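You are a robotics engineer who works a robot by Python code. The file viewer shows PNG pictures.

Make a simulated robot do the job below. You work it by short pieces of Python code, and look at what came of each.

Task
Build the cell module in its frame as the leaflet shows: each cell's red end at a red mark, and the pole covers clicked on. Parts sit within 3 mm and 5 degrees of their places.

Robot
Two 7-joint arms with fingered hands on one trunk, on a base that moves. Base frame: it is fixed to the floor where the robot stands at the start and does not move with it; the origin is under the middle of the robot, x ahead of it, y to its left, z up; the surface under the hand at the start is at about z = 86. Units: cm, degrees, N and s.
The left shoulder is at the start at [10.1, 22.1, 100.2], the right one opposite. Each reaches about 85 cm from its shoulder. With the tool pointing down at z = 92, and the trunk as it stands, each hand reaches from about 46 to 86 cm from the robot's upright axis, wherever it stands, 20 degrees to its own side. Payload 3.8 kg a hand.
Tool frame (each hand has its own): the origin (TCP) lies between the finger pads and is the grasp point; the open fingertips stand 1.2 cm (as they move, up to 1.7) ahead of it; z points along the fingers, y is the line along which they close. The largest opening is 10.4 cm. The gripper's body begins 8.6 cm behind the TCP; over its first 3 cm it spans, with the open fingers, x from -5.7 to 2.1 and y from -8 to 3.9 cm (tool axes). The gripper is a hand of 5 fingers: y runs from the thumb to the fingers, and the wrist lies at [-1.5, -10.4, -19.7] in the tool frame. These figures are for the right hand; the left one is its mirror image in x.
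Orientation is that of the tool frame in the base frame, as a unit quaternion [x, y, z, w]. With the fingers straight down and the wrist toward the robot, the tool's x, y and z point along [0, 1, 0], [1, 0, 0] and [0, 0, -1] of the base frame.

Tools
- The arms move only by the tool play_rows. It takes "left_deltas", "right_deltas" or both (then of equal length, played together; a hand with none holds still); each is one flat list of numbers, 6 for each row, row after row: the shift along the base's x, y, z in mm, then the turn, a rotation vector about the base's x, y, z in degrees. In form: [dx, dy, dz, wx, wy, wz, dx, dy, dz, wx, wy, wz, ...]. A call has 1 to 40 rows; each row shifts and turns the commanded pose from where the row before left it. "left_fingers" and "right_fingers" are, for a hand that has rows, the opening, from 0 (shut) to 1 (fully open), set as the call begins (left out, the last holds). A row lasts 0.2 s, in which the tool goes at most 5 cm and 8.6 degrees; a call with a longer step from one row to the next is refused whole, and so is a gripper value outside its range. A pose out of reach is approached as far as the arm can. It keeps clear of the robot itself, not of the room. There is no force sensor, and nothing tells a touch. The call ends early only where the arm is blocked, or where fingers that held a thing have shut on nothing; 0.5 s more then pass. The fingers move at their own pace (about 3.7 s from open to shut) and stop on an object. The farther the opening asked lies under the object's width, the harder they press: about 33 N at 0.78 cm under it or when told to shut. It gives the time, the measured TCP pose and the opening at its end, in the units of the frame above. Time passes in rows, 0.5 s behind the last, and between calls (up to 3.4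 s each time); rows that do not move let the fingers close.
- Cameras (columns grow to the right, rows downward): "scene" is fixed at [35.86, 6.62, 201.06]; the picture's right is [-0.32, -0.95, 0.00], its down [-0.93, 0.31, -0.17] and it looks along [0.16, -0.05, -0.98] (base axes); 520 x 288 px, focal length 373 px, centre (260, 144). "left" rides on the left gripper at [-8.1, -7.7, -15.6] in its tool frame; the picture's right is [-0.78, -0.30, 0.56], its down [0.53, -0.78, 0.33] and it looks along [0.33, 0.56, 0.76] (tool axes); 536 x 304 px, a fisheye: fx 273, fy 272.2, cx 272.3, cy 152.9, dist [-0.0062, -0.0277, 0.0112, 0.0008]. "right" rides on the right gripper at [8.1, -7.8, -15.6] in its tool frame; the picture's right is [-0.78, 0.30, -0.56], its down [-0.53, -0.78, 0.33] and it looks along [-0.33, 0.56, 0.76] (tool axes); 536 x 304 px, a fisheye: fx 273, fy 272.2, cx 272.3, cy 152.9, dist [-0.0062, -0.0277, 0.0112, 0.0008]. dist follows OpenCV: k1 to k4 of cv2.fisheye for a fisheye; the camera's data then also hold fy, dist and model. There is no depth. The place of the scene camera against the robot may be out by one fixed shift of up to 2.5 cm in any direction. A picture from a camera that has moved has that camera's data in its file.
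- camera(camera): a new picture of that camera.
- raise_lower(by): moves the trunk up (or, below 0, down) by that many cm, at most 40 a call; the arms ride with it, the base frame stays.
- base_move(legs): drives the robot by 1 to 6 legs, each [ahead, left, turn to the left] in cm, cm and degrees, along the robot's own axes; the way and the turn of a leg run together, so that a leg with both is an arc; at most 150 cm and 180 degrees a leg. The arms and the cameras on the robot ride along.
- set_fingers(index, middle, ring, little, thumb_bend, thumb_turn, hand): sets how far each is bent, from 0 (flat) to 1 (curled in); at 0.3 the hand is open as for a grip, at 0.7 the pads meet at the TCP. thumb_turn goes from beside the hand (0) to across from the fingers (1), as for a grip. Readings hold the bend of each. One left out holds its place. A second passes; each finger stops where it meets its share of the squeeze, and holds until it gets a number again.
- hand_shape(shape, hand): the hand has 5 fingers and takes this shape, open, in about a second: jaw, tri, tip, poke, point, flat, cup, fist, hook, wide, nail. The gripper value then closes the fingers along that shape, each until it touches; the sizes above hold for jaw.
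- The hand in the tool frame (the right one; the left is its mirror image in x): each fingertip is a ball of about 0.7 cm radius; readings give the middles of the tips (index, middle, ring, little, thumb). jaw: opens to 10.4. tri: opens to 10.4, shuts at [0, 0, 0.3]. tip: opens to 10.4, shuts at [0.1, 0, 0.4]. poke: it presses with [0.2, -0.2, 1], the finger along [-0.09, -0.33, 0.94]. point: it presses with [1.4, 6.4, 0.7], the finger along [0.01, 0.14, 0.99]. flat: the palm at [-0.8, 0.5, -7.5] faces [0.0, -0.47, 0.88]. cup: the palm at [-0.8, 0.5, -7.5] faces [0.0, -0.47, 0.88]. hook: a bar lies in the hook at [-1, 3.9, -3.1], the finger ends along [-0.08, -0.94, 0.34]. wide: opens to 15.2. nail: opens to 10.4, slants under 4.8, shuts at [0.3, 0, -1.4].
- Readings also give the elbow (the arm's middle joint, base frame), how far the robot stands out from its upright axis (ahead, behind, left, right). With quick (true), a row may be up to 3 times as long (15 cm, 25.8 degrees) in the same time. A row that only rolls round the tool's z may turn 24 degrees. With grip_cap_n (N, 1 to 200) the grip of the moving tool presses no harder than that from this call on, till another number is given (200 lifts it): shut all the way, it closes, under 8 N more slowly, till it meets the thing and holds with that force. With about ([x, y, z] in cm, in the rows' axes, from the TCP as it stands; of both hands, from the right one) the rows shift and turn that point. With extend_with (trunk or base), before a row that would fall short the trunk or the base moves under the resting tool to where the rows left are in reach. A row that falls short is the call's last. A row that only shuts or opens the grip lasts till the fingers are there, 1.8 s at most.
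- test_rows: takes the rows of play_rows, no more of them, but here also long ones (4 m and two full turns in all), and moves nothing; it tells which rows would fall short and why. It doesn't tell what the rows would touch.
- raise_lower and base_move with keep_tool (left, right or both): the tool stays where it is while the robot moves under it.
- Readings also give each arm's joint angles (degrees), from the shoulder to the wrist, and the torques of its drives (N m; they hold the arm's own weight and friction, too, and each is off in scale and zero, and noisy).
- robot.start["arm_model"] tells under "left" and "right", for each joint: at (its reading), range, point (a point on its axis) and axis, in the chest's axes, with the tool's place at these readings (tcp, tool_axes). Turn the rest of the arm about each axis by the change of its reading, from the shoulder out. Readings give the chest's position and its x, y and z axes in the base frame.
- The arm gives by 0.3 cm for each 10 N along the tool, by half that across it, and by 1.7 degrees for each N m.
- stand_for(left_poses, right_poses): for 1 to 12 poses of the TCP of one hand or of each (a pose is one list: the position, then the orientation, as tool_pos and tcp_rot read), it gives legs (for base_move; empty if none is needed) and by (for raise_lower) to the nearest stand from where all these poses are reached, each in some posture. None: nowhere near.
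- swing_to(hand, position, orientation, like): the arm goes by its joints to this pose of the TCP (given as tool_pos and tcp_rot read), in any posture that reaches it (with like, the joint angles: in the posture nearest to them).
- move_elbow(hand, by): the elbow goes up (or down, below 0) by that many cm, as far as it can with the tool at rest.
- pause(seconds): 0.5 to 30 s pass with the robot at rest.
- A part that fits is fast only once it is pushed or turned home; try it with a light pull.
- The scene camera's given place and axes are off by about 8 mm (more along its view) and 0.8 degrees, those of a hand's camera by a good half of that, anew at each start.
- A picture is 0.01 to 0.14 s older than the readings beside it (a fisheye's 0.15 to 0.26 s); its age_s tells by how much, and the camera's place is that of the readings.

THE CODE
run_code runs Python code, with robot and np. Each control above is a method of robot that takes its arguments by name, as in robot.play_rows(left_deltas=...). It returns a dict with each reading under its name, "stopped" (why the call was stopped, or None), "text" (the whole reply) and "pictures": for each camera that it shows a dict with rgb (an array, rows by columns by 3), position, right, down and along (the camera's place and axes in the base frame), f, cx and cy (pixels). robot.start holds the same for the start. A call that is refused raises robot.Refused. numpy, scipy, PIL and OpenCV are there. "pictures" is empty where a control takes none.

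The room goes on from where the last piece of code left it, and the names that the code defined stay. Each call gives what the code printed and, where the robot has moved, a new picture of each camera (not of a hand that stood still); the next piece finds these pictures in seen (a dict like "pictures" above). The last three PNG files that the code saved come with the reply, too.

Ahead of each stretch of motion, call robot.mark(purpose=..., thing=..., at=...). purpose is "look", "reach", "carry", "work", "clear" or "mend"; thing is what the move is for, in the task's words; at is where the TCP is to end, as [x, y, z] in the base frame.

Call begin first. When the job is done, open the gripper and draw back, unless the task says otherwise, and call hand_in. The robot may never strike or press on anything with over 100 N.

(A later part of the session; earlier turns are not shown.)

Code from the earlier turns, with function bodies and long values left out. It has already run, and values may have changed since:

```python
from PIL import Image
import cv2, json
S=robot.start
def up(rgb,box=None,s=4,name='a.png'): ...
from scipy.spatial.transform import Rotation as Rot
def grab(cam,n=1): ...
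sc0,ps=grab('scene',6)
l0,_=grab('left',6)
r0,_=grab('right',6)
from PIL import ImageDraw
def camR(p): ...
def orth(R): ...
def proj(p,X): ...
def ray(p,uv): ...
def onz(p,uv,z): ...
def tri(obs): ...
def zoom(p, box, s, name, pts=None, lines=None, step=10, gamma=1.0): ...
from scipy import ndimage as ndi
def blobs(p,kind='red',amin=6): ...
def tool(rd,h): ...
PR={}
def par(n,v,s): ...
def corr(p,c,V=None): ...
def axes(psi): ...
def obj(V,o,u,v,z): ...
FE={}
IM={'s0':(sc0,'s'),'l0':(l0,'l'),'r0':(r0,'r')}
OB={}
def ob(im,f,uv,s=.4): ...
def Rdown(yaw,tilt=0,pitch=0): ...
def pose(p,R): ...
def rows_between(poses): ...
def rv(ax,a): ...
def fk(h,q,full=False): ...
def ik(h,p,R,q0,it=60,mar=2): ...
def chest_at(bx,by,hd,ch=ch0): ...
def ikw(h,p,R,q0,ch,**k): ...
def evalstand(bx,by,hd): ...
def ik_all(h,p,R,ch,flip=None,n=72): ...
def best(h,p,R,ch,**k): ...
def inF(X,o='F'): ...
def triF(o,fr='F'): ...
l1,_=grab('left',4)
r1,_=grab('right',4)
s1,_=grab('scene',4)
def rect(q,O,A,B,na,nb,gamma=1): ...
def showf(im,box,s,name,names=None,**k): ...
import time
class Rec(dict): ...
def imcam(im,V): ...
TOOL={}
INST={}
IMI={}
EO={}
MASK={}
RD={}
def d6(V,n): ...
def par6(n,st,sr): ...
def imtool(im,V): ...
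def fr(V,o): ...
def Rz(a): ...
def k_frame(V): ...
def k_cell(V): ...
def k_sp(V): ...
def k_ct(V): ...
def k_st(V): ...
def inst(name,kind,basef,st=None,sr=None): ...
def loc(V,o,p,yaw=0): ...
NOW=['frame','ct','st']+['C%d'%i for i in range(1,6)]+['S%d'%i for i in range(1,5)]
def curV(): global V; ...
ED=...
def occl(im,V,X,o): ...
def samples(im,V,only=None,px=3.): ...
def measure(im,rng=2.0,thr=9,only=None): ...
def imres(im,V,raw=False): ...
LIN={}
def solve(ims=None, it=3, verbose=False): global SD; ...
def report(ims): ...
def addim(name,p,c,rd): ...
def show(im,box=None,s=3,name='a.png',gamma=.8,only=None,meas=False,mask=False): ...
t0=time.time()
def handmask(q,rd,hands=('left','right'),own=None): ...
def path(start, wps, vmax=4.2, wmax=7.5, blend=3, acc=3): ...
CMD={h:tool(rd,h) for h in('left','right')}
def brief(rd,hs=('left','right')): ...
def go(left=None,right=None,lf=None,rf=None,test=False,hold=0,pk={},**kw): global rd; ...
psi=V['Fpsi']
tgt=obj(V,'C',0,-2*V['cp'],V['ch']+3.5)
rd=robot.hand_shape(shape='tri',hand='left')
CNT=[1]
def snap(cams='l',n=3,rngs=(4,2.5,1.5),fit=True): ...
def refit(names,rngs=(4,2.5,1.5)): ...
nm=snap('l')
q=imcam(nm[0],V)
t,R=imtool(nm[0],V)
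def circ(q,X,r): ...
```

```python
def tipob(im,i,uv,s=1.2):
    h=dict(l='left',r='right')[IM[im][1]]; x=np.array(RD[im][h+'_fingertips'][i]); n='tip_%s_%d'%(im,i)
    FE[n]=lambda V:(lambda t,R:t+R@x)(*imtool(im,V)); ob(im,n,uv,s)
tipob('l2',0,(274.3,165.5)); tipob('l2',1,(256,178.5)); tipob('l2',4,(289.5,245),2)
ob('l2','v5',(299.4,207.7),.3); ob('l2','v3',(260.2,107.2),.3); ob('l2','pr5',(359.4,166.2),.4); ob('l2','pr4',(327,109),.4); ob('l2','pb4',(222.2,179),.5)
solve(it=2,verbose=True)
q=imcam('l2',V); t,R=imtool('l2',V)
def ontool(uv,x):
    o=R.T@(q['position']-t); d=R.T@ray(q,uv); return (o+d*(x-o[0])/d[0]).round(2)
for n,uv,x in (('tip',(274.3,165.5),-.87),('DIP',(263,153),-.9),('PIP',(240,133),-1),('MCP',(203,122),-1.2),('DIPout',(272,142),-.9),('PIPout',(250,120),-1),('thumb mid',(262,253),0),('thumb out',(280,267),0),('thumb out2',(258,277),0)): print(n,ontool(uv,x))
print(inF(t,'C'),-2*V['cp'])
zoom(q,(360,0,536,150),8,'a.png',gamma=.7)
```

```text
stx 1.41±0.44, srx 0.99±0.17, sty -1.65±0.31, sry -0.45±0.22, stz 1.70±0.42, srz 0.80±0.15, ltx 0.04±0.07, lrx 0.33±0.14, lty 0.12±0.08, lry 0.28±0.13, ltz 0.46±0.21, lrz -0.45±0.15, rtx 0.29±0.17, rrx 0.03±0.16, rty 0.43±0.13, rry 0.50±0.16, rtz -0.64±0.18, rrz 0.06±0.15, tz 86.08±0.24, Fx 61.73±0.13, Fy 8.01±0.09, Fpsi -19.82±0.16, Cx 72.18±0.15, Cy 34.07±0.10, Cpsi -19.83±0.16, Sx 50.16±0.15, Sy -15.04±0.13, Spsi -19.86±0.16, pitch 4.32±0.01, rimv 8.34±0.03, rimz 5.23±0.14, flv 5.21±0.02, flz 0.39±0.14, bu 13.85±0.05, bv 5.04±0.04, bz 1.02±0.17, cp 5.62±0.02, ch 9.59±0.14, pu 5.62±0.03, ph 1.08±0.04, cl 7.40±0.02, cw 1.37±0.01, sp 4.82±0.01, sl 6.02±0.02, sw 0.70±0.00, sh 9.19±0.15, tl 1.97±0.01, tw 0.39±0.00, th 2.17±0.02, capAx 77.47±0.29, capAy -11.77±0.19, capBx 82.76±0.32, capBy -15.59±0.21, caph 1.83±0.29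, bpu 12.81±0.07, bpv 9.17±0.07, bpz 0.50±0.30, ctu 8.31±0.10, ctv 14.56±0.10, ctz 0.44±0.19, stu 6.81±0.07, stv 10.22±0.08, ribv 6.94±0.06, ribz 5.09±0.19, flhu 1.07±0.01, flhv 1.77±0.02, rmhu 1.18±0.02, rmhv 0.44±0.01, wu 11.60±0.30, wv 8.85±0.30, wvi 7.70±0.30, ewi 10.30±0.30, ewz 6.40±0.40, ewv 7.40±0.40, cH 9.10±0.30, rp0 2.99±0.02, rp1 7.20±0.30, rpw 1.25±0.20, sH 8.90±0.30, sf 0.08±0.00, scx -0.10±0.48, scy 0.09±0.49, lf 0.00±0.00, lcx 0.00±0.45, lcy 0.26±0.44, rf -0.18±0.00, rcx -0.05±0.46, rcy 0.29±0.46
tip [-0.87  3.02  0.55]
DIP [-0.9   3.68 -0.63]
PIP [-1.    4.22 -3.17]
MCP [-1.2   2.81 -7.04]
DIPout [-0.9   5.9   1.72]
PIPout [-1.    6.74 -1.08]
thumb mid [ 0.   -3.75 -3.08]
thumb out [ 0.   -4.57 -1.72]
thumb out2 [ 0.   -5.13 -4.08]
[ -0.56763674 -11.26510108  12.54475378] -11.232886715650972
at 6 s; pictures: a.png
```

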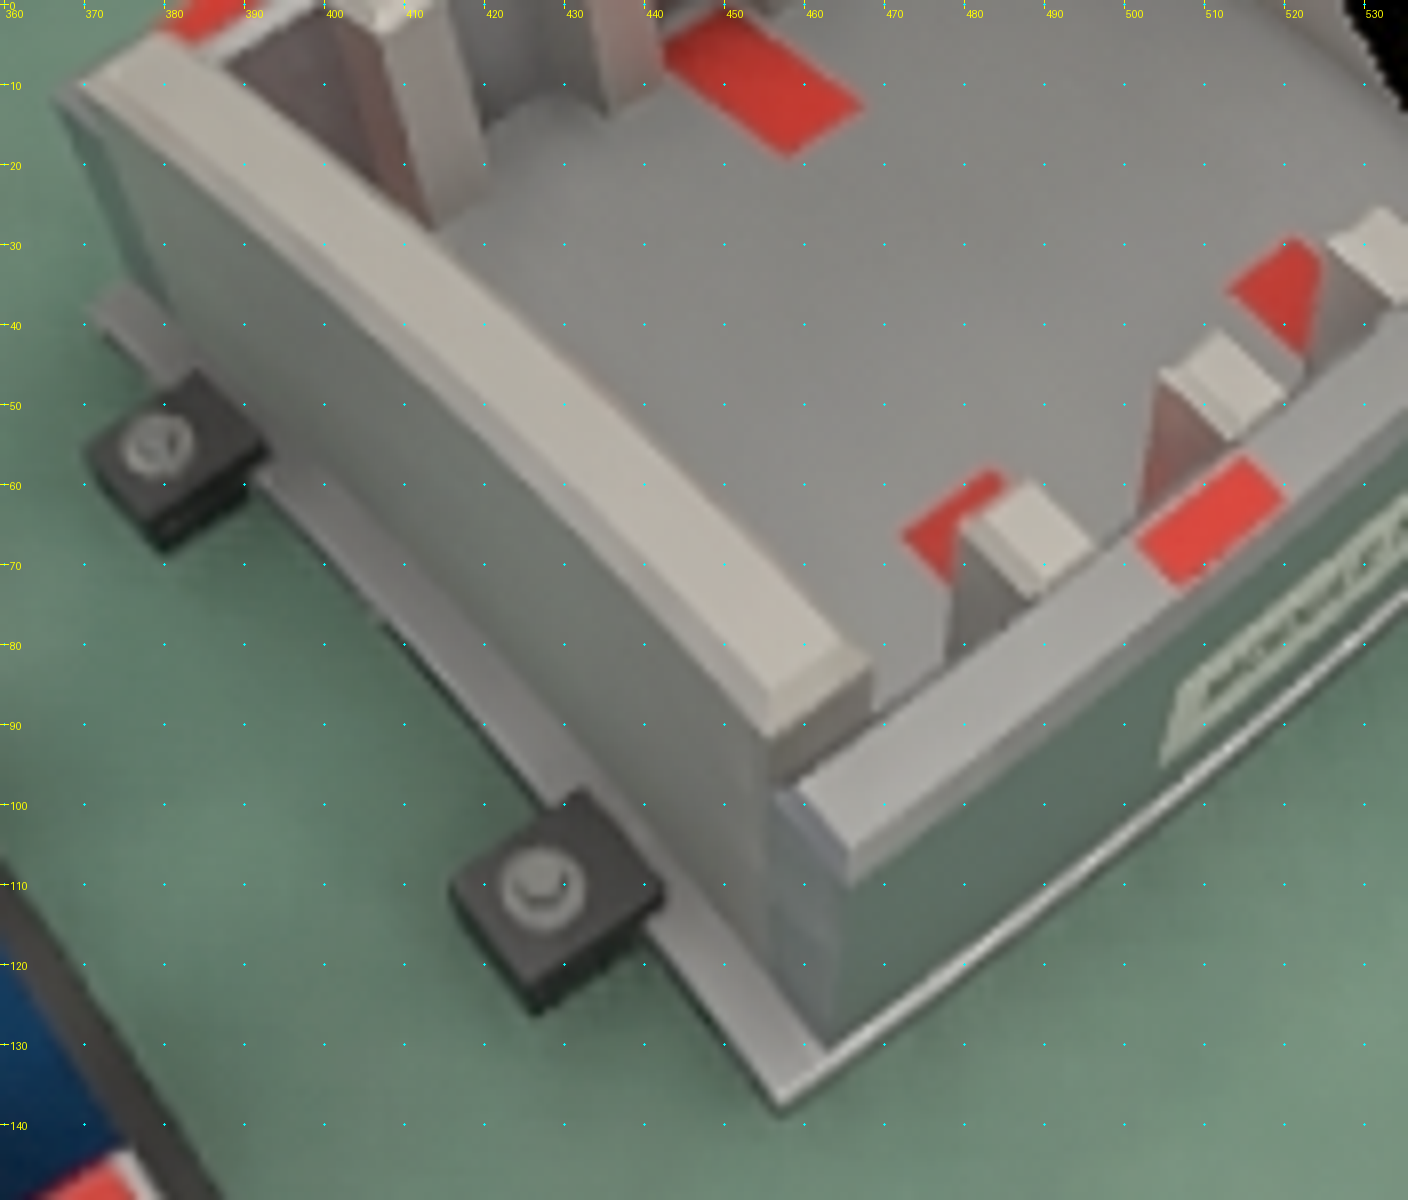

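```python
psi=V['Fpsi']; U,W=axes(psi)
g=obj(V,'C',0.05,-2*V['cp'],V['ch']-.65)
go(left=[(g+[0,0,1.5],Rdown(psi),1.5),(g,Rdown(psi),1.5)],lf=.34,pk=dict(blend=2))
go(left=[],lf=0,grip_cap_n=25)
nm=snap('l',fit=False)
def held(name,kind,h,src,im,st=.3,sr=3):
    V=curV(); t,R=imtool(im,V); p,Q=INST[src][1](V,im); pl=R.T@(p-t); Ql=R.T@Q
    def f(V,im):
        k=h[0]+im[1:]; t,R=imtool(k,V); return t+R@pl,R@Ql
    inst(name,kind,f,st,sr); swap(src,name,im)
def swap(a,b,im=None):
    if a in NOW: NOW[NOW.index(a)]=b
    if im:
        for c in 'lrs':
            L=IMI.get(c+im[1:],[])
            if a in L: L[L.index(a)]=b; EO.get(c+im[1:],{}).pop(a,None)
def inhand(name,im):
    V=curV(); t,R=imtool(im,V); p,Q=INST[name][1](V,im); return R.T@(p-t),R.T@Q
def pinst(name,im,o='F',yaw=0):
    V=curV(); p,Q=INST[name][1](V,im); RF=fr(V,o)[1]
    print(name,'in',o,inF(p,o).round(2),'rot',np.degrees(Rot.from_matrix(RF.T@Q@Rz(-yaw)).as_rotvec()).round(2),'sd',np.round([SD.get('_'+name+a+b,0) for a in 'tr' for b in 'xyz'],2),'| tool',inhand(name,im)[0].round(2) if im[0]!='s' else '')
held('H5',k_cell,'left','C5',nm[0]); refit(nm); pinst('H5',nm[0],'C')
show(nm[0],(160,40,400,290),5,'a.png',meas=True)
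```

```text
5 rows t 7.5 stopped None chest [13.51, -2.13, 101.44]
left F [-28.08 -10.5    9.06] yaw 0.19 err [-0.07 -0.25  0.12] [-0.07 -0.09  0.19] w 3.56 tri
   tips [[-0.89, 2.38, 0.42], [0.95, 2.43, 0.39], [2.51, -0.68, -5.51], [3.59, -0.89, -6.21], [0.0, -2.57, 0.3]] bend [0.57, 0.57, 0.95, 0.96, 0.56, 1.0]
   q [127.8, 99.6, -81.7, 106.2, 96.8, -79.8, -2.8] tq [4.57, -4.47, 7.15, -0.1, -0.08, 0.82, -0.04] elbow [23.41, 48.07, 99.65]
["left joints allow a turn about the tool's z of: [90.0, -80.0]"]
1 rows t 8.8 stopped None chest [13.58, -2.11, 101.39]
left F [-27.92 -10.32   8.92] yaw 0.13 err [ 0.09 -0.08 -0.02] [-0.23 -0.12  0.13] w 2.04 tri
   tips [[-0.94, 1.89, 0.45], [0.83, 1.87, 0.37], [2.53, -0.66, -5.98], [3.56, -0.81, -6.54], [0.03, -1.63, 0.33]] bend [0.61, 0.61, 0.98, 0.99, 0.62, 1.0]
   q [127.8, 99.5, -81.8, 106.1, 96.8, -79.8, -2.9] tq [5.73, -3.27, 7.83, -0.31, 0.11, 0.4, -0.06] elbow [23.5, 48.06, 99.89]
["left joints allow a turn about the tool's z of: [90.0, -80.0]"]
l3 frame:16/0.27 C1:39/0.70 C2:47/1.05 C3:37/0.56 C4:37/0.34 H5:51/0.26 [ 0.06 -0.07 -0.07 -0.02  0.1  -0.11]
H5 in C [-1.000e-02 -1.125e+01  9.570e+00] rot [-1.96 -0.46 -0.19] sd [0.09 0.1  0.15 0.65 0.19 0.23] | tool [ 0.21 -0.03 -0.74]
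at 9 s; pictures: scene, left, a.png
```

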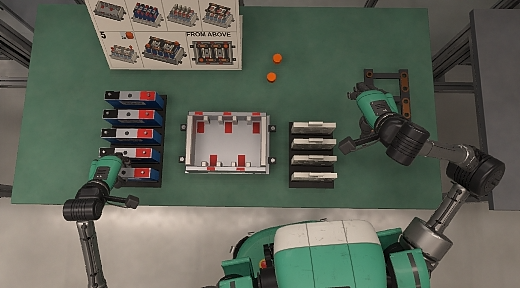

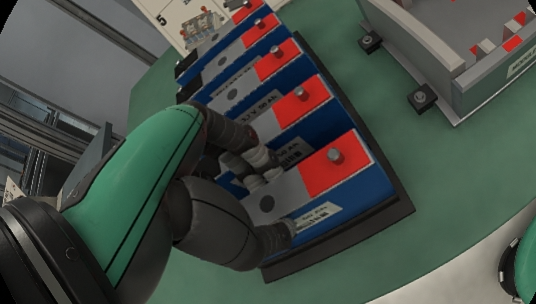

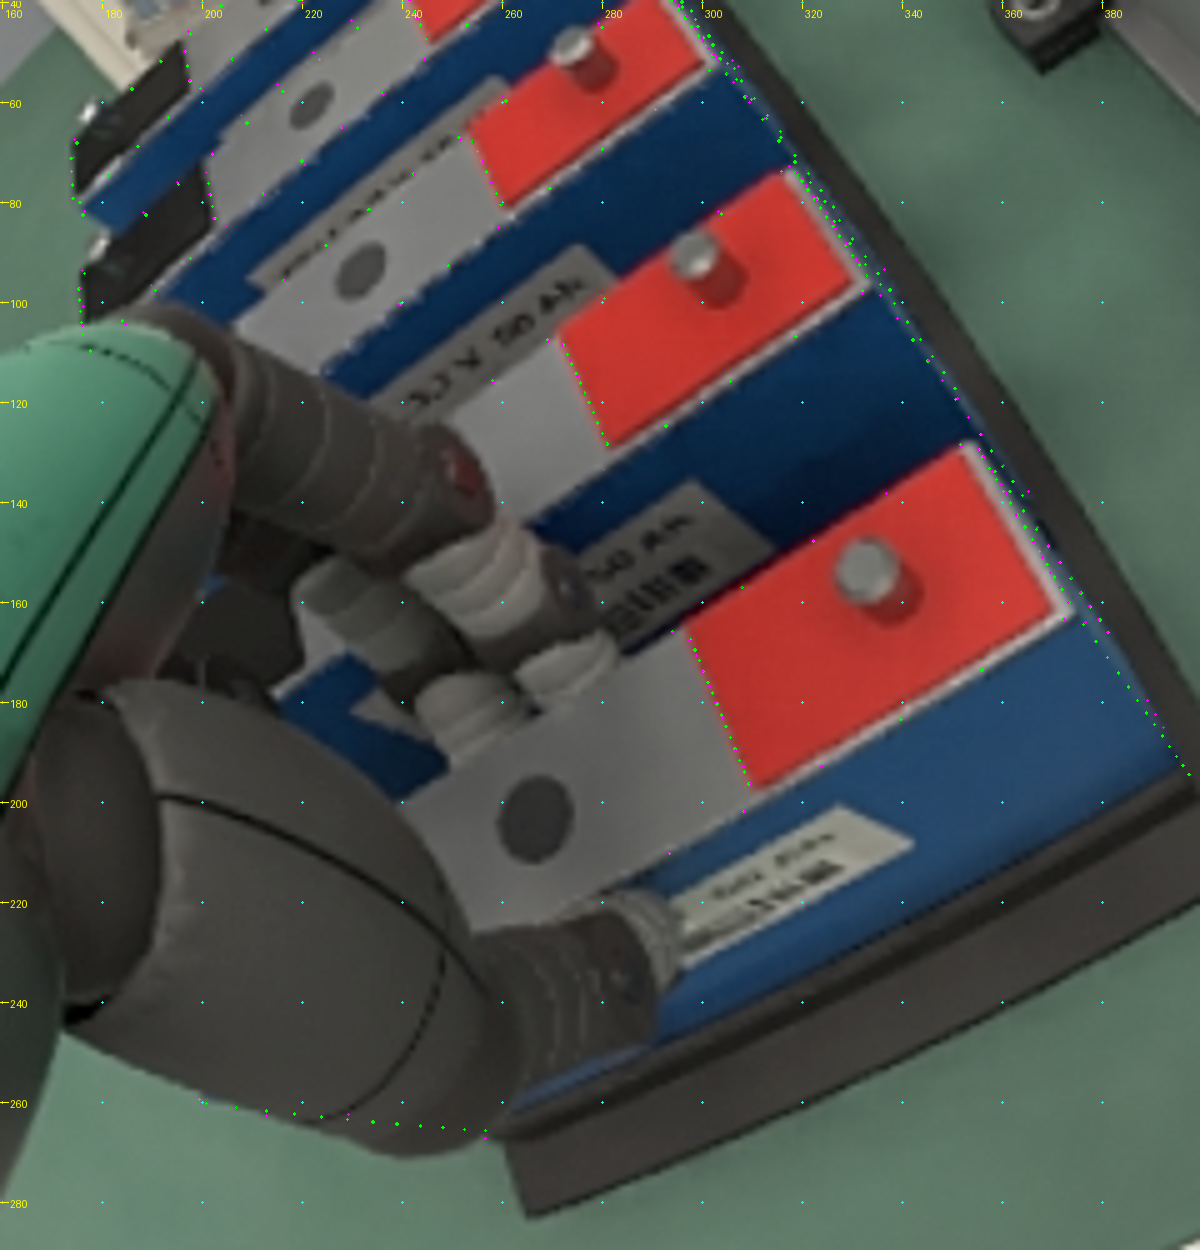

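```python
def k_cell(V):
    B={'b':([-V['cl'],-V['cw'],-V['cH']],[V['cl'],V['cw'],0],'a'),
            'red':([V['rp0'],-V['rpw'],.03],[V['rp1'],V['rpw'],.03],'i0'),'blk':([-V['rp1'],-V['rpw'],.03],[-V['rp0'],V['rpw'],.03],'i1'),
            'vent':([-V['vr'],-V['vr'],.03],[V['vr'],V['vr'],.03],'c'),
            'p1':([5.15,-.45,0],[6.05,.45,1.15],'o'),'p2':([-6.05,-.45,0],[-5.15,.45,1.15],'o')}
    return B
par('vr',.6,.1); curV()
for n in list(INST):
    if n[0] in 'CH': INST[n]=(k_cell,INST[n][1])
def clearance(h,wps,name,im,pk={},skip=()):
    V=curV(); pl,Ql=inhand(name,im); pts=[]
    for b,(lo,hi,m) in INST[name][0](V).items():
        if m in 'ao':
            for a,c in ED: pts.append(np.array(lo)+(a+np.linspace(0,1,16)[:,None]*(c-a))*(np.array(hi)-lo))
    pts=np.vstack(pts)@Ql.T+pl; out=[]
    for t,R in path(CMD[h],wps,**pk):
        X=t+pts@R.T; bestd=(99,'')
        for n in NOW:
            if n==name or n in skip: continue
            p,Q=INST[n][1](V,im); L=(X-p)@Q
            for b,(lo,hi,m) in INST[n][0](V).items():
                if m in 'ao':
                    d=np.maximum(np.array(lo)-L,L-hi); d=np.linalg.norm(np.maximum(d,0),axis=1)+np.minimum(d.max(1),0)
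                    if d.min()<bestd[0]: bestd=(round(float(d.min()),2),n)
        out.append('%s:%.1f'%bestd[::-1])
    print('clear',' '.join(out))
def toolfor(name,im,p,Q):
    pl,Ql=inhand(name,im); R=Q@Ql.T; return p-R@pl,R
def addim(name,p,c,rd):
    IM[name]=(p,c); IMI[name]=list(NOW); RD[name]=rd; h=dict(l='left',r='right').get(c)
    if h: TOOL[name]=tool(rd,h); par6('_'+name,.09,.13)
    MASK[name]=handmask(imcam(name,curV()),rd,own=h)
for im in TOOL:
    for a in 'xyz': PR['_'+im+'t'+a][2]=.09
p0,R0=CMD['left']; Zv=np.array([0,0,1.])
wps=[(p0+2*Zv,R0,1.2),(p0+7.6*Zv,R0,2.8),(obj(V,'F',-16,-10,17.2),Rdown(psi+25),3.2),(obj(V,'F',2*V['pitch'],0.1,16.4),Rdown(psi+90),3.2)]
clearance('left',wps,'H5','l3',pk=dict(wmax=6.5))
robot.mark(purpose="carry",thing="cell",at=[float(x) for x in obj(V,'F',2*V['pitch'],0,8.9)])
go(left=wps,pk=dict(wmax=6.5))
nm=snap('lrs',fit=False)
def reheld(name,old,im,st=.3,sr=3):
    kind=INST[old][0]; held(name,kind,dict(l='left',r='right')[im[0]],old,im,st,sr)
reheld('H5b','H5',nm[0]); refit(nm,(6,4,2.5,1.5)); pinst('H5b',nm[0],'F',90)
show(nm[0],(160,40,460,304),5,'a.png',meas=True); show(nm[1],(0,0,200,200),6,'b.png',meas=True); show(nm[2],(200,90,320,190),10,'c.png',meas=True)
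```

```text
clear ct:-0.7 ct:-0.8 ct:-0.3 ct:1.1 C4:3.0 C4:2.9 C4:2.7 C4:2.6 frame:2.5 frame:2.2 frame:2.3 frame:2.2 frame:2.1 frame:2.1 frame:3.0 frame:3.1 frame:3.0 frame:3.0 frame:2.9 frame:1.9 frame:1.6 frame:1.6
21 rows t 13.5 stopped None chest [13.6, -2.11, 101.38]
left F [ 8.7   0.19 16.4 ] yaw 89.71 err [0.07 0.09 0.  ] [ 0.25 -0.07 -0.21] w 1.91 tri
   tips [[-1.02, 1.74, 0.43], [0.83, 1.87, 0.37], [2.53, -0.46, -6.51], [3.76, -0.66, -7.09], [-0.17, -1.7, 0.3]] bend [0.61, 0.61, 1.0, 1.0, 0.62, 1.0]
   q [158.9, 14.8, -113.5, 87.3, 112.8, -115.0, 134.9] tq [15.91, 2.66, 5.94, -6.78, -1.15, -1.12, -0.02] elbow [40.82, 20.76, 121.75]
["left joints allow a turn about the tool's z of: [230.0, -40.0]"]
l4 frame:27/0.22 C1:18/0.11 C2:41/0.30 C3:75/0.24 C4:68/0.18 H5b:48/0.32 [-0.03  0.02  0.08  0.05 -0.05  0.13]
r4 frame:1/0.29 H5b:28/0.74 S1:61/0.16 S2:63/0.21 S3:64/0.22 S4:67/0.22 [ 0.09  0.08 -0.06 -0.01 -0.05  0.03]
s4 frame:11/0.16 C1:44/0.28 C2:50/0.15 C3:47/0.13 C4:45/0.32 H5b:4/1.15 S1:6/0.34 S2:4/0.22 S3:15/0.37 S4:34/0.29 
H5b in F [ 8.58  0.03 16.78] rot [-3.47 -1.19  1.76] sd [0.07 0.07 0.11 0.39 0.31 0.22] | tool [ 0.09  0.14 -0.3 ]
at 13 s; pictures: scene, left, a.png, b.png, c.png
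```

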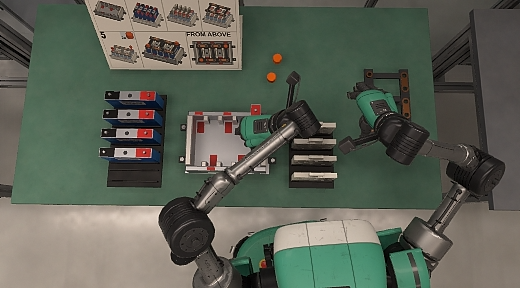

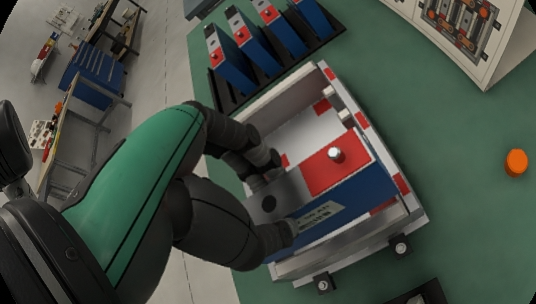

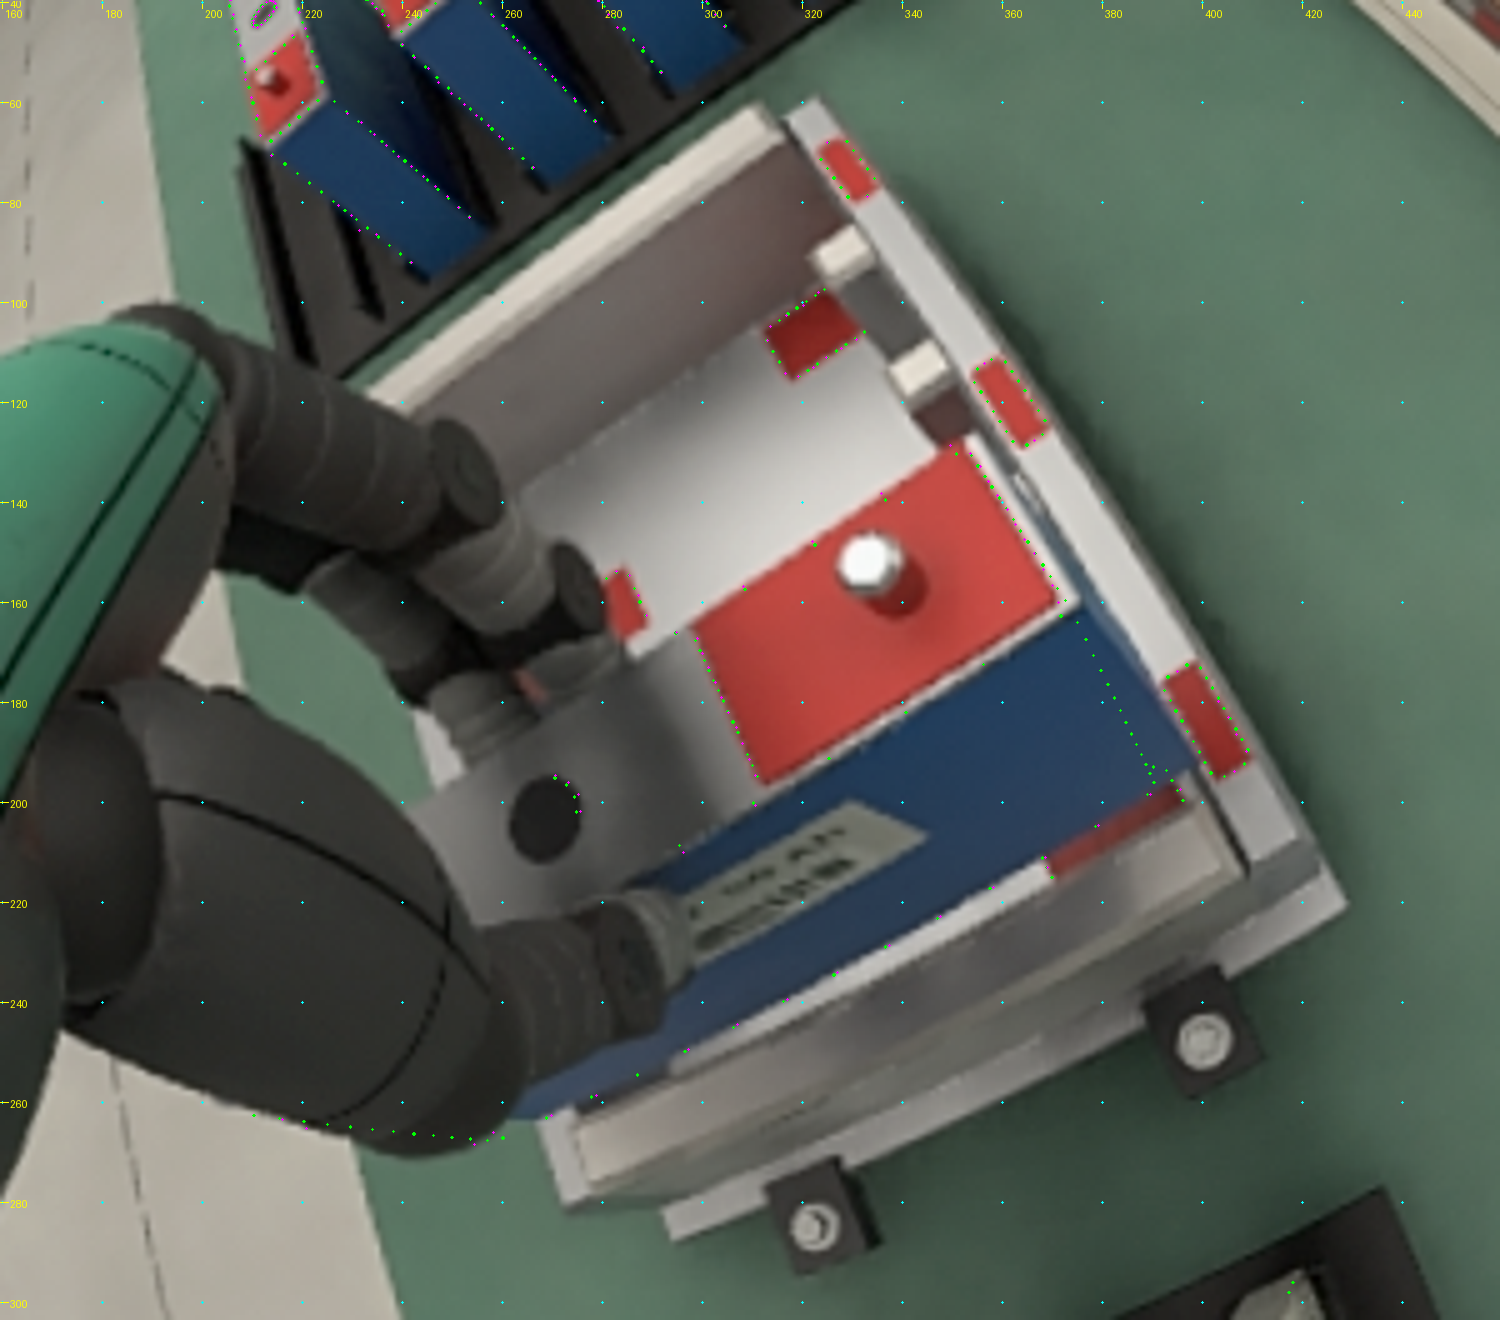

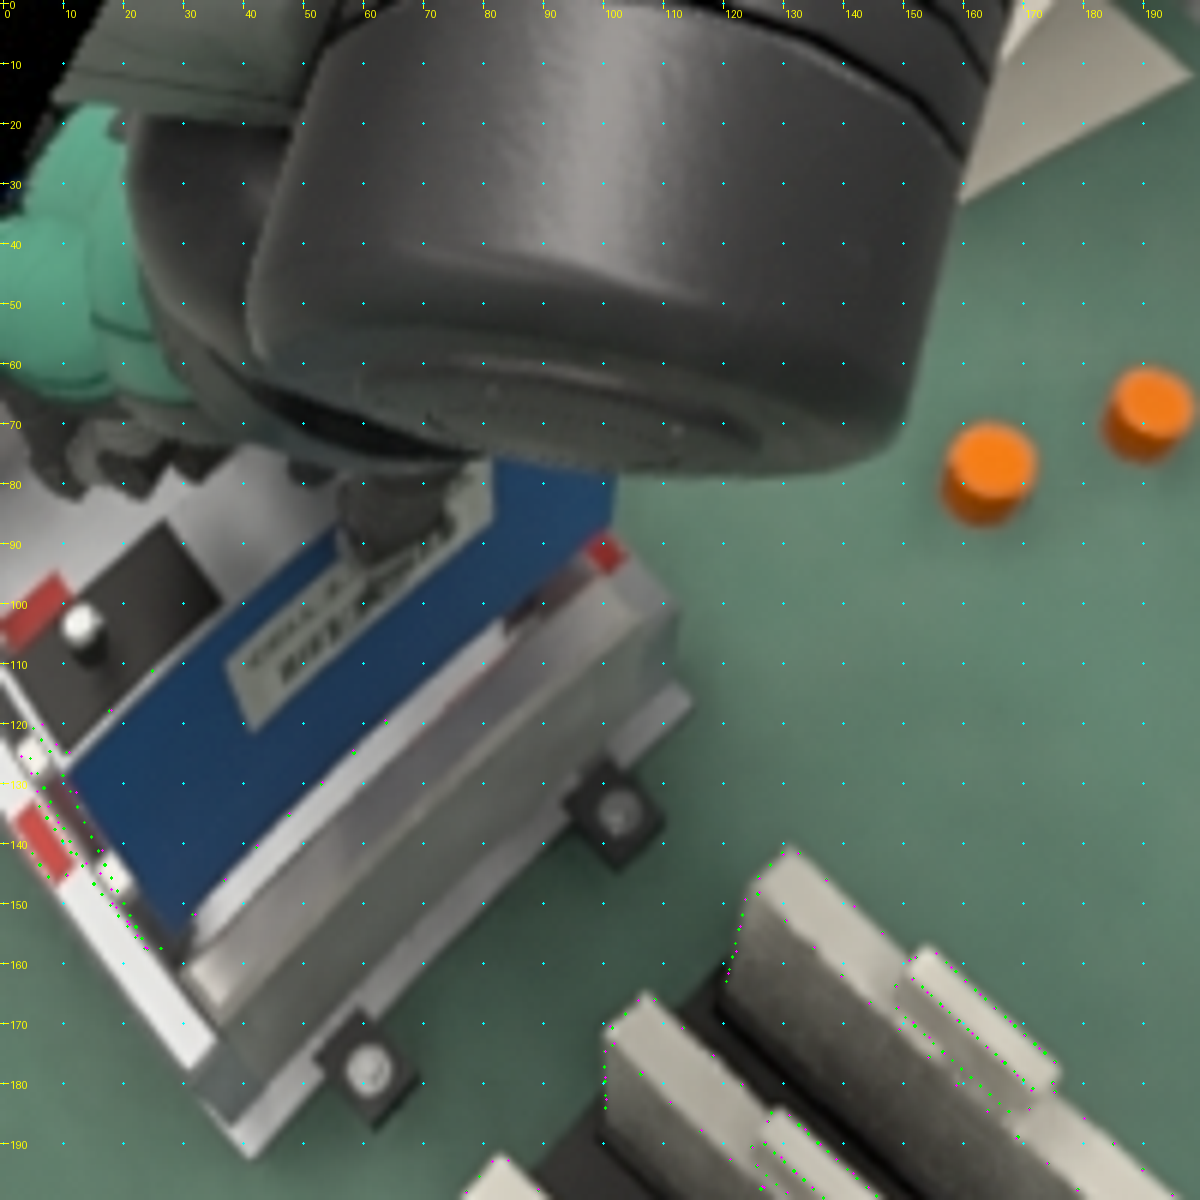

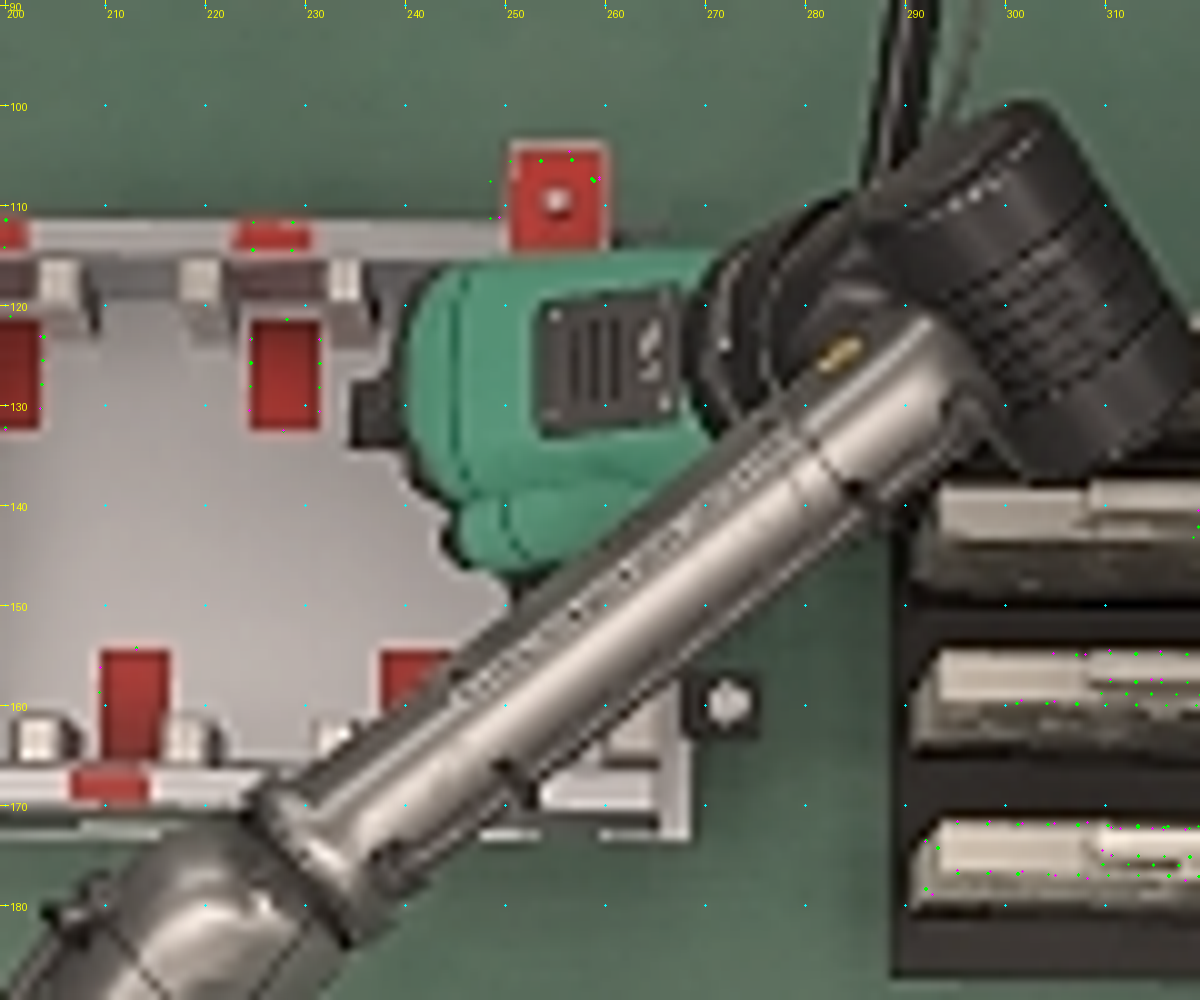

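```python
for n,v,s in (('rpz',.06,.05),('pr',.36,.05),('lbu',3.6,.3),('lb0',1.8,.5),('lb1',4.6,.5)): par(n,v,s)
def k_cell(V):
    return {'b':([-V['cl'],-V['cw'],-V['cH']],[V['cl'],V['cw'],0],'a'),
            'red':([V['rp0'],-V['rpw'],V['rpz']],[V['rp1'],V['rpw'],V['rpz']],'t'),'blk':([-V['rp1'],-V['rpw'],V['rpz']],[-V['rp0'],V['rpw'],V['rpz']],'i1'),
            'vent':([-V['vr'],-V['vr'],.03],[V['vr'],V['vr'],.03],'c'),
            'ptr':([V['pu']-V['pr'],-V['pr'],V['ph']],[V['pu']+V['pr'],V['pr'],V['ph']],'c'),
            'ptb':([-V['pu']-V['pr'],-V['pr'],V['ph']],[-V['pu']+V['pr'],V['pr'],V['ph']],'c'),
            'p1':([5.15,-.45,0],[6.05,.45,.9],'o'),'p2':([-6.05,-.45,0],[-5.15,.45,.9],'o')}
for n in list(INST):
    if n[0] in 'CH': INST[n]=(k_cell,INST[n][1])
def isblue(c): return (c[...,2]>1.7*c[...,0]+4)&(c[...,2]>1.2*c[...,1])
def isred(c): return (c[...,0]>1.8*c[...,1])&(c[...,0]>60)
def check(kn,b,ei,a,c):
    if kn=='k_cell':
        if b=='b': return isblue(a)!=isblue(c) or (isblue(a) and 4<=ei<8)
        if b=='red': return isred(a)!=isred(c)
    if kn=='k_frame': return isred(a)!=isred(c)
    return True
def measure(im,rng=2.0,thr=8,only=None):
    V=curV(); meta,uv,nr=samples(im,V,only); img=IM[im][0]['rgb'].astype(np.float32)
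    s=np.arange(-rng-3,rng+3.01,.25); P_=(uv[:,None]+s[None,:,None]*nr[:,None]); tg=np.c_[nr[:,1],-nr[:,0]][:,None]
    pr=sum(np.stack([ndi.map_coordinates(img[...,c],[(P_+k*tg)[...,1],(P_+k*tg)[...,0]],order=3,mode='nearest') for c in range(3)],-1) for k in(-.8,0,.8))/3
    g=np.linalg.norm(pr[:,4:]-pr[:,:-4],axis=2)/1.732; sc_=s[2:-2]; G={}
    for j in range(len(uv)):
        n,b,ei,l=meta[j]; kn=INST[n][0].__name__
        gj=g[j]; pk0=[k for k in range(9,len(gj)-9) if gj[k]>=gj[k-1] and gj[k]>gj[k+1] and gj[k]>thr]
        pk=[k for k in pk0 if check(kn,b,ei,pr[j,k+2-5],pr[j,k+2+5])]
        if not pk: continue
        k=max(pk,key=lambda k:gj[k]*np.exp(-.5*(sc_[k]/rng)**2))
        if any(gj[m]>.7*gj[k] and abs(m-k)<7 and m!=k for m in pk0): continue
        d=sc_[k]+.25*.5*(gj[k-1]-gj[k+1])/(gj[k-1]-2*gj[k]+gj[k+1])
        G.setdefault(n,{}).setdefault(b,[]).append(np.r_[l,uv[j]+d*nr[j],nr[j],ei])
    G={n:{b:np.array(v) for b,v in d.items()} for n,d in G.items()}
    if only: EO.setdefault(im,{}).update(G)
    else: EO[im]=G
def handmask(q,rd,hands=('left','right'),own=None):
    H,Wd=q['rgb'].shape[:2]; m=np.zeros((H,Wd),np.uint8)
    for h in hands:
        t,R=tool(rd,h); mx=np.array([1,1,1.]) if h=='right' else np.array([-1,1,1.]); tips=np.array(rd[h+'_fingertips']); caps=[]
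        for i in range(4):
            kn=np.array([[1.0,2.5,-7],[-.9,2.5,-7],[-3,2.3,-7.2],[-4.8,1.5,-8]][i])*mx; mid=(kn+tips[i])/2+([0,1.4,.3] if tips[i][2]>-3 else [0,.5,3])
            caps+=[(kn,mid,1.25,1.1),(mid,tips[i],1.1,.8)]
        tb=np.array([.4,-3.2,-8.3])*mx; tm=(tips[4]+tb)/2+np.array([0,-.7,0])
        caps+=[(tb,tm,2.1,1.4),(tm,tips[4],1.3,.85),(np.array([-1.5,-10.4,-19.7])*mx,np.array([-1.5,0,-10])*mx,3.6,3.4)]
        if h!=own: caps+=[(np.array([-1.5,-10.4,-17])*mx,np.array([8.8,-8.8,-17])*mx,2,2.5)]
        caps=[(t+R@a,t+R@b,r0,r1) for a,b,r0,r1 in caps]
        if h!=own: caps.append((t+R@(np.array([-1.5,-10.4,-19.7])*mx),np.array(rd[h+'_elbow']),4.5,5))
        for a,b,r0,r1 in caps:
            for s in np.linspace(0,1,14):
                X=a+s*(b-a); d=X-q['position']; r=r0+s*(r1-r0); D=np.linalg.norm(d)
                if d@q['along']<-.2*D: continue
                uv=proj(q,X)[0]; cv2.circle(m,(int(uv[0]),int(uv[1])),int(q['f']*np.arcsin(min(.95,r/D))+1.5),1,-1)
    if 'dist' in q:
        yy,xx=np.mgrid[:H,:Wd]; m[np.hypot(xx-q['cx'],yy-q['cy'])>288]=1
    return m>0
def reset6(n):
    for a in 'tr':
        for b in 'xyz': PR['_'+n+a+b][0]=0.
LP_={'vent':lambda V:[0,0,.03],'pr':lambda V:[V['pu'],0,V['ph']],'pb':lambda V:[-V['pu'],0,V['ph']]}
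for a,sa in (('r',1),('b',-1)):
    for b,sb in (('t',-1),('f',1)):
        LP_['top'+a+b]=lambda V,sa=sa,sb=sb:[sa*V['cl'],sb*V['cw'],0]; LP_['bot'+a+b]=lambda V,sa=sa,sb=sb:[sa*V['cl'],sb*V['cw'],-V['cH']]
reset6('H5'); reset6('H5b')
for im in nm: EO[im].pop('H5b',None)
EO['l3'].pop('H5',None)
for im,k,uv in (('l4','vent',(268.4,203.3)),('l4','pr',(333.4,152.2)),('l4','toprt',(375.8,160.2)),('l4','botrt',(397.5,194)),('r4','pb',(12.8,103.5)),('r4','topbt',(9.5,128)),('r4','botbt',(29,155)),('r4','botrt',(102,87)),('s4','pr',(255.1,109.5))): ob(im,('H5b',k),uv,.7)
solve(it=2); pinst('H5b','l4','F',90)
for im in IM: MASK[im]=handmask(imcam(im,V),RD[im],own=dict(l='left',r='right').get(IM[im][1]))
for rng in (2.5,1.5):
    for im in IM: measure(im,rng)
    solve(it=2)
solve(it=1,verbose=True); report(IM)
pinst('H5','l3','C'); pinst('H5b','l4','F',90)
show(nm[0],(160,40,460,304),5,'a.png',meas=True); show(nm[1],(0,0,200,200),6,'b.png',meas=True); show(nm[2],(200,90,320,190),10,'c.png',meas=True)
```

```text
H5b in F [ 8.74  0.16 17.  ] rot [ 0.71 -0.73  0.48] sd [0.07 0.09 0.14 0.63 0.4  0.42] | tool [-0.03 -0.   -0.47]
stx 0.62±0.27, srx 1.04±0.12, sty -1.64±0.22, sry -0.07±0.14, stz 1.95±0.39, srz 0.75±0.15, ltx -0.01±0.06, lrx 0.23±0.12, lty 0.11±0.06, lry 0.36±0.12, ltz 0.64±0.13, lrz -0.43±0.13, rtx 0.21±0.16, rrx 0.01±0.15, rty 0.30±0.11, rry 0.45±0.15, rtz -0.53±0.13, rrz 0.05±0.14, tz 85.96±0.18, Fx 61.77±0.07, Fy 8.09±0.07, Fpsi -19.84±0.15, Cx 72.26±0.08, Cy 34.18±0.07, Cpsi -19.87±0.15, Sx 50.23±0.10, Sy -14.98±0.11, Spsi -19.89±0.15, pitch 4.32±0.01, rimv 8.34±0.02, rimz 5.31±0.14, flv 5.23±0.02, flz 0.46±0.14, bu 13.85±0.05, bv 5.02±0.04, bz 1.13±0.16, cp 5.62±0.01, ch 9.56±0.14, pu 5.63±0.01, ph 1.05±0.01, cl 7.43±0.02, cw 1.39±0.01, sp 4.82±0.01, sl 6.03±0.02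, sw 0.70±0.00, sh 9.23±0.15, tl 1.97±0.01, tw 0.39±0.00, th 2.18±0.02, capAx 77.56±0.26, capAy -11.71±0.17, capBx 82.86±0.29, capBy -15.55±0.19, caph 1.83±0.29, bpu 12.80±0.07, bpv 9.15±0.07, bpz 0.50±0.30, ctu 8.30±0.10, ctv 14.57±0.09, ctz 0.43±0.19, stu 6.81±0.07, stv 10.23±0.07, ribv 6.92±0.06, ribz 5.15±0.19, flhu 1.07±0.01, flhv 1.78±0.01, rmhu 1.19±0.01, rmhv 0.41±0.01, wu 11.60±0.30, wv 8.85±0.30, wvi 7.70±0.30, ewi 10.30±0.30, ewz 6.40±0.40, ewv 7.40±0.40, cH 8.70±0.13, rp0 3.02±0.01, rp1 7.23±0.02, rpw 1.31±0.00, sH 8.90±0.30, sf -0.06±0.00, scx 0.08±0.46, scy -0.04±0.47, lf -0.16±0.00, lcx 0.21±0.43, lcy 0.45±0.39, rf -0.20±0.00, rcx -0.11±0.45, rcy 0.32±0.45, vr 0.58±0.00, rpz 0.14±0.01, pr 0.33±0.00, lbu 3.60±0.30, lb0 1.80±0.50, lb1 4.60±0.50
s0 pts:100/0.17 frame:30/0.23 C1:55/0.26 C2:63/0.20 C3:65/0.27 C4:63/0.36 C5:62/0.27 S1:13/0.14 S2:27/0.29 S3:25/0.40 S4:22/0.21 
l0 pts:112/0.20 frame:70/0.16 C1:78/0.30 C2:68/0.24 C3:45/0.36 C4:56/0.28 C5:86/0.28 S1:53/0.15 S2:43/0.14 S3:32/0.12 S4:20/0.08 [ 0.03 -0.04 -0.05 -0.    0.    0.03]
r0 pts:88/0.23 frame:73/0.15 C2:1/0.07 C3:7/0.05 C4:11/0.24 C5:9/0.20 S1:63/0.18 S2:62/0.21 S3:65/0.19 S4:64/0.16 [ 0.03 -0.09  0.02 -0.1   0.04  0.02]
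l1 frame:88/0.16 C1:36/0.26 C2:70/0.33 C3:46/0.27 C4:20/0.24 C5:3/0.25 S1:60/0.15 S2:51/0.13 S3:35/0.13 S4:19/0.06 [ 0.09  0.01  0.1  -0.05 -0.11 -0.09]
r1 frame:54/0.12 C1:1/0.15 C2:2/0.21 S1:66/0.22 S2:65/0.17 S3:63/0.33 S4:65/0.29 [-0.15  0.04  0.09  0.01 -0.07 -0.05]
s1 frame:27/0.21 C1:55/0.25 C2:62/0.21 C3:61/0.28 C4:60/0.37 C5:60/0.27 S1:26/0.26 S2:22/0.26 S3:28/0.38 S4:36/0.26 
l2 pts:16/0.26 frame:28/0.13 C1:83/0.24 C2:83/0.38 C3:71/0.21 C4:93/0.19 C5:103/0.45 [-0.1   0.06 -0.06  0.    0.    0.04]
l3 frame:17/0.19 C1:63/0.29 C2:100/0.43 C3:88/0.33 C4:74/0.26 H5:102/0.29 [ 0.05 -0.04 -0.1   0.07  0.13 -0.02]
l4 pts:8/0.27 frame:46/0.23 C1:20/0.19 C2:57/0.25 C3:84/0.33 C4:81/0.29 H5b:104/0.43 S1:1/1.69 [-0.05  0.01  0.09  0.04 -0.07  0.07]
r4 pts:8/0.40 frame:7/0.11 H5b:47/0.39 S1:62/0.18 S2:64/0.23 S3:66/0.22 S4:67/0.22 [ 0.1   0.05 -0.08  0.07 -0.01  0.02]
s4 pts:2/0.31 frame:16/0.10 C1:55/0.26 C2:61/0.19 C3:64/0.27 C4:60/0.36 H5b:13/0.66 S1:10/0.32 S2:13/0.31 S3:29/0.39 S4:36/0.29 
H5 in C [  0.02 -11.28   9.59] rot [-1.48 -0.07  0.17] sd [0.06 0.07 0.11 0.55 0.17 0.22] | tool [ 0.28  0.01 -0.65]
H5b in F [ 8.71  0.18 17.05] rot [ 1.16 -0.69  0.41] sd [0.06 0.07 0.11 0.3  0.13 0.2 ] | tool [-0.03  0.02 -0.43]
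at 13 s; pictures: a.png, b.png, c.png
```

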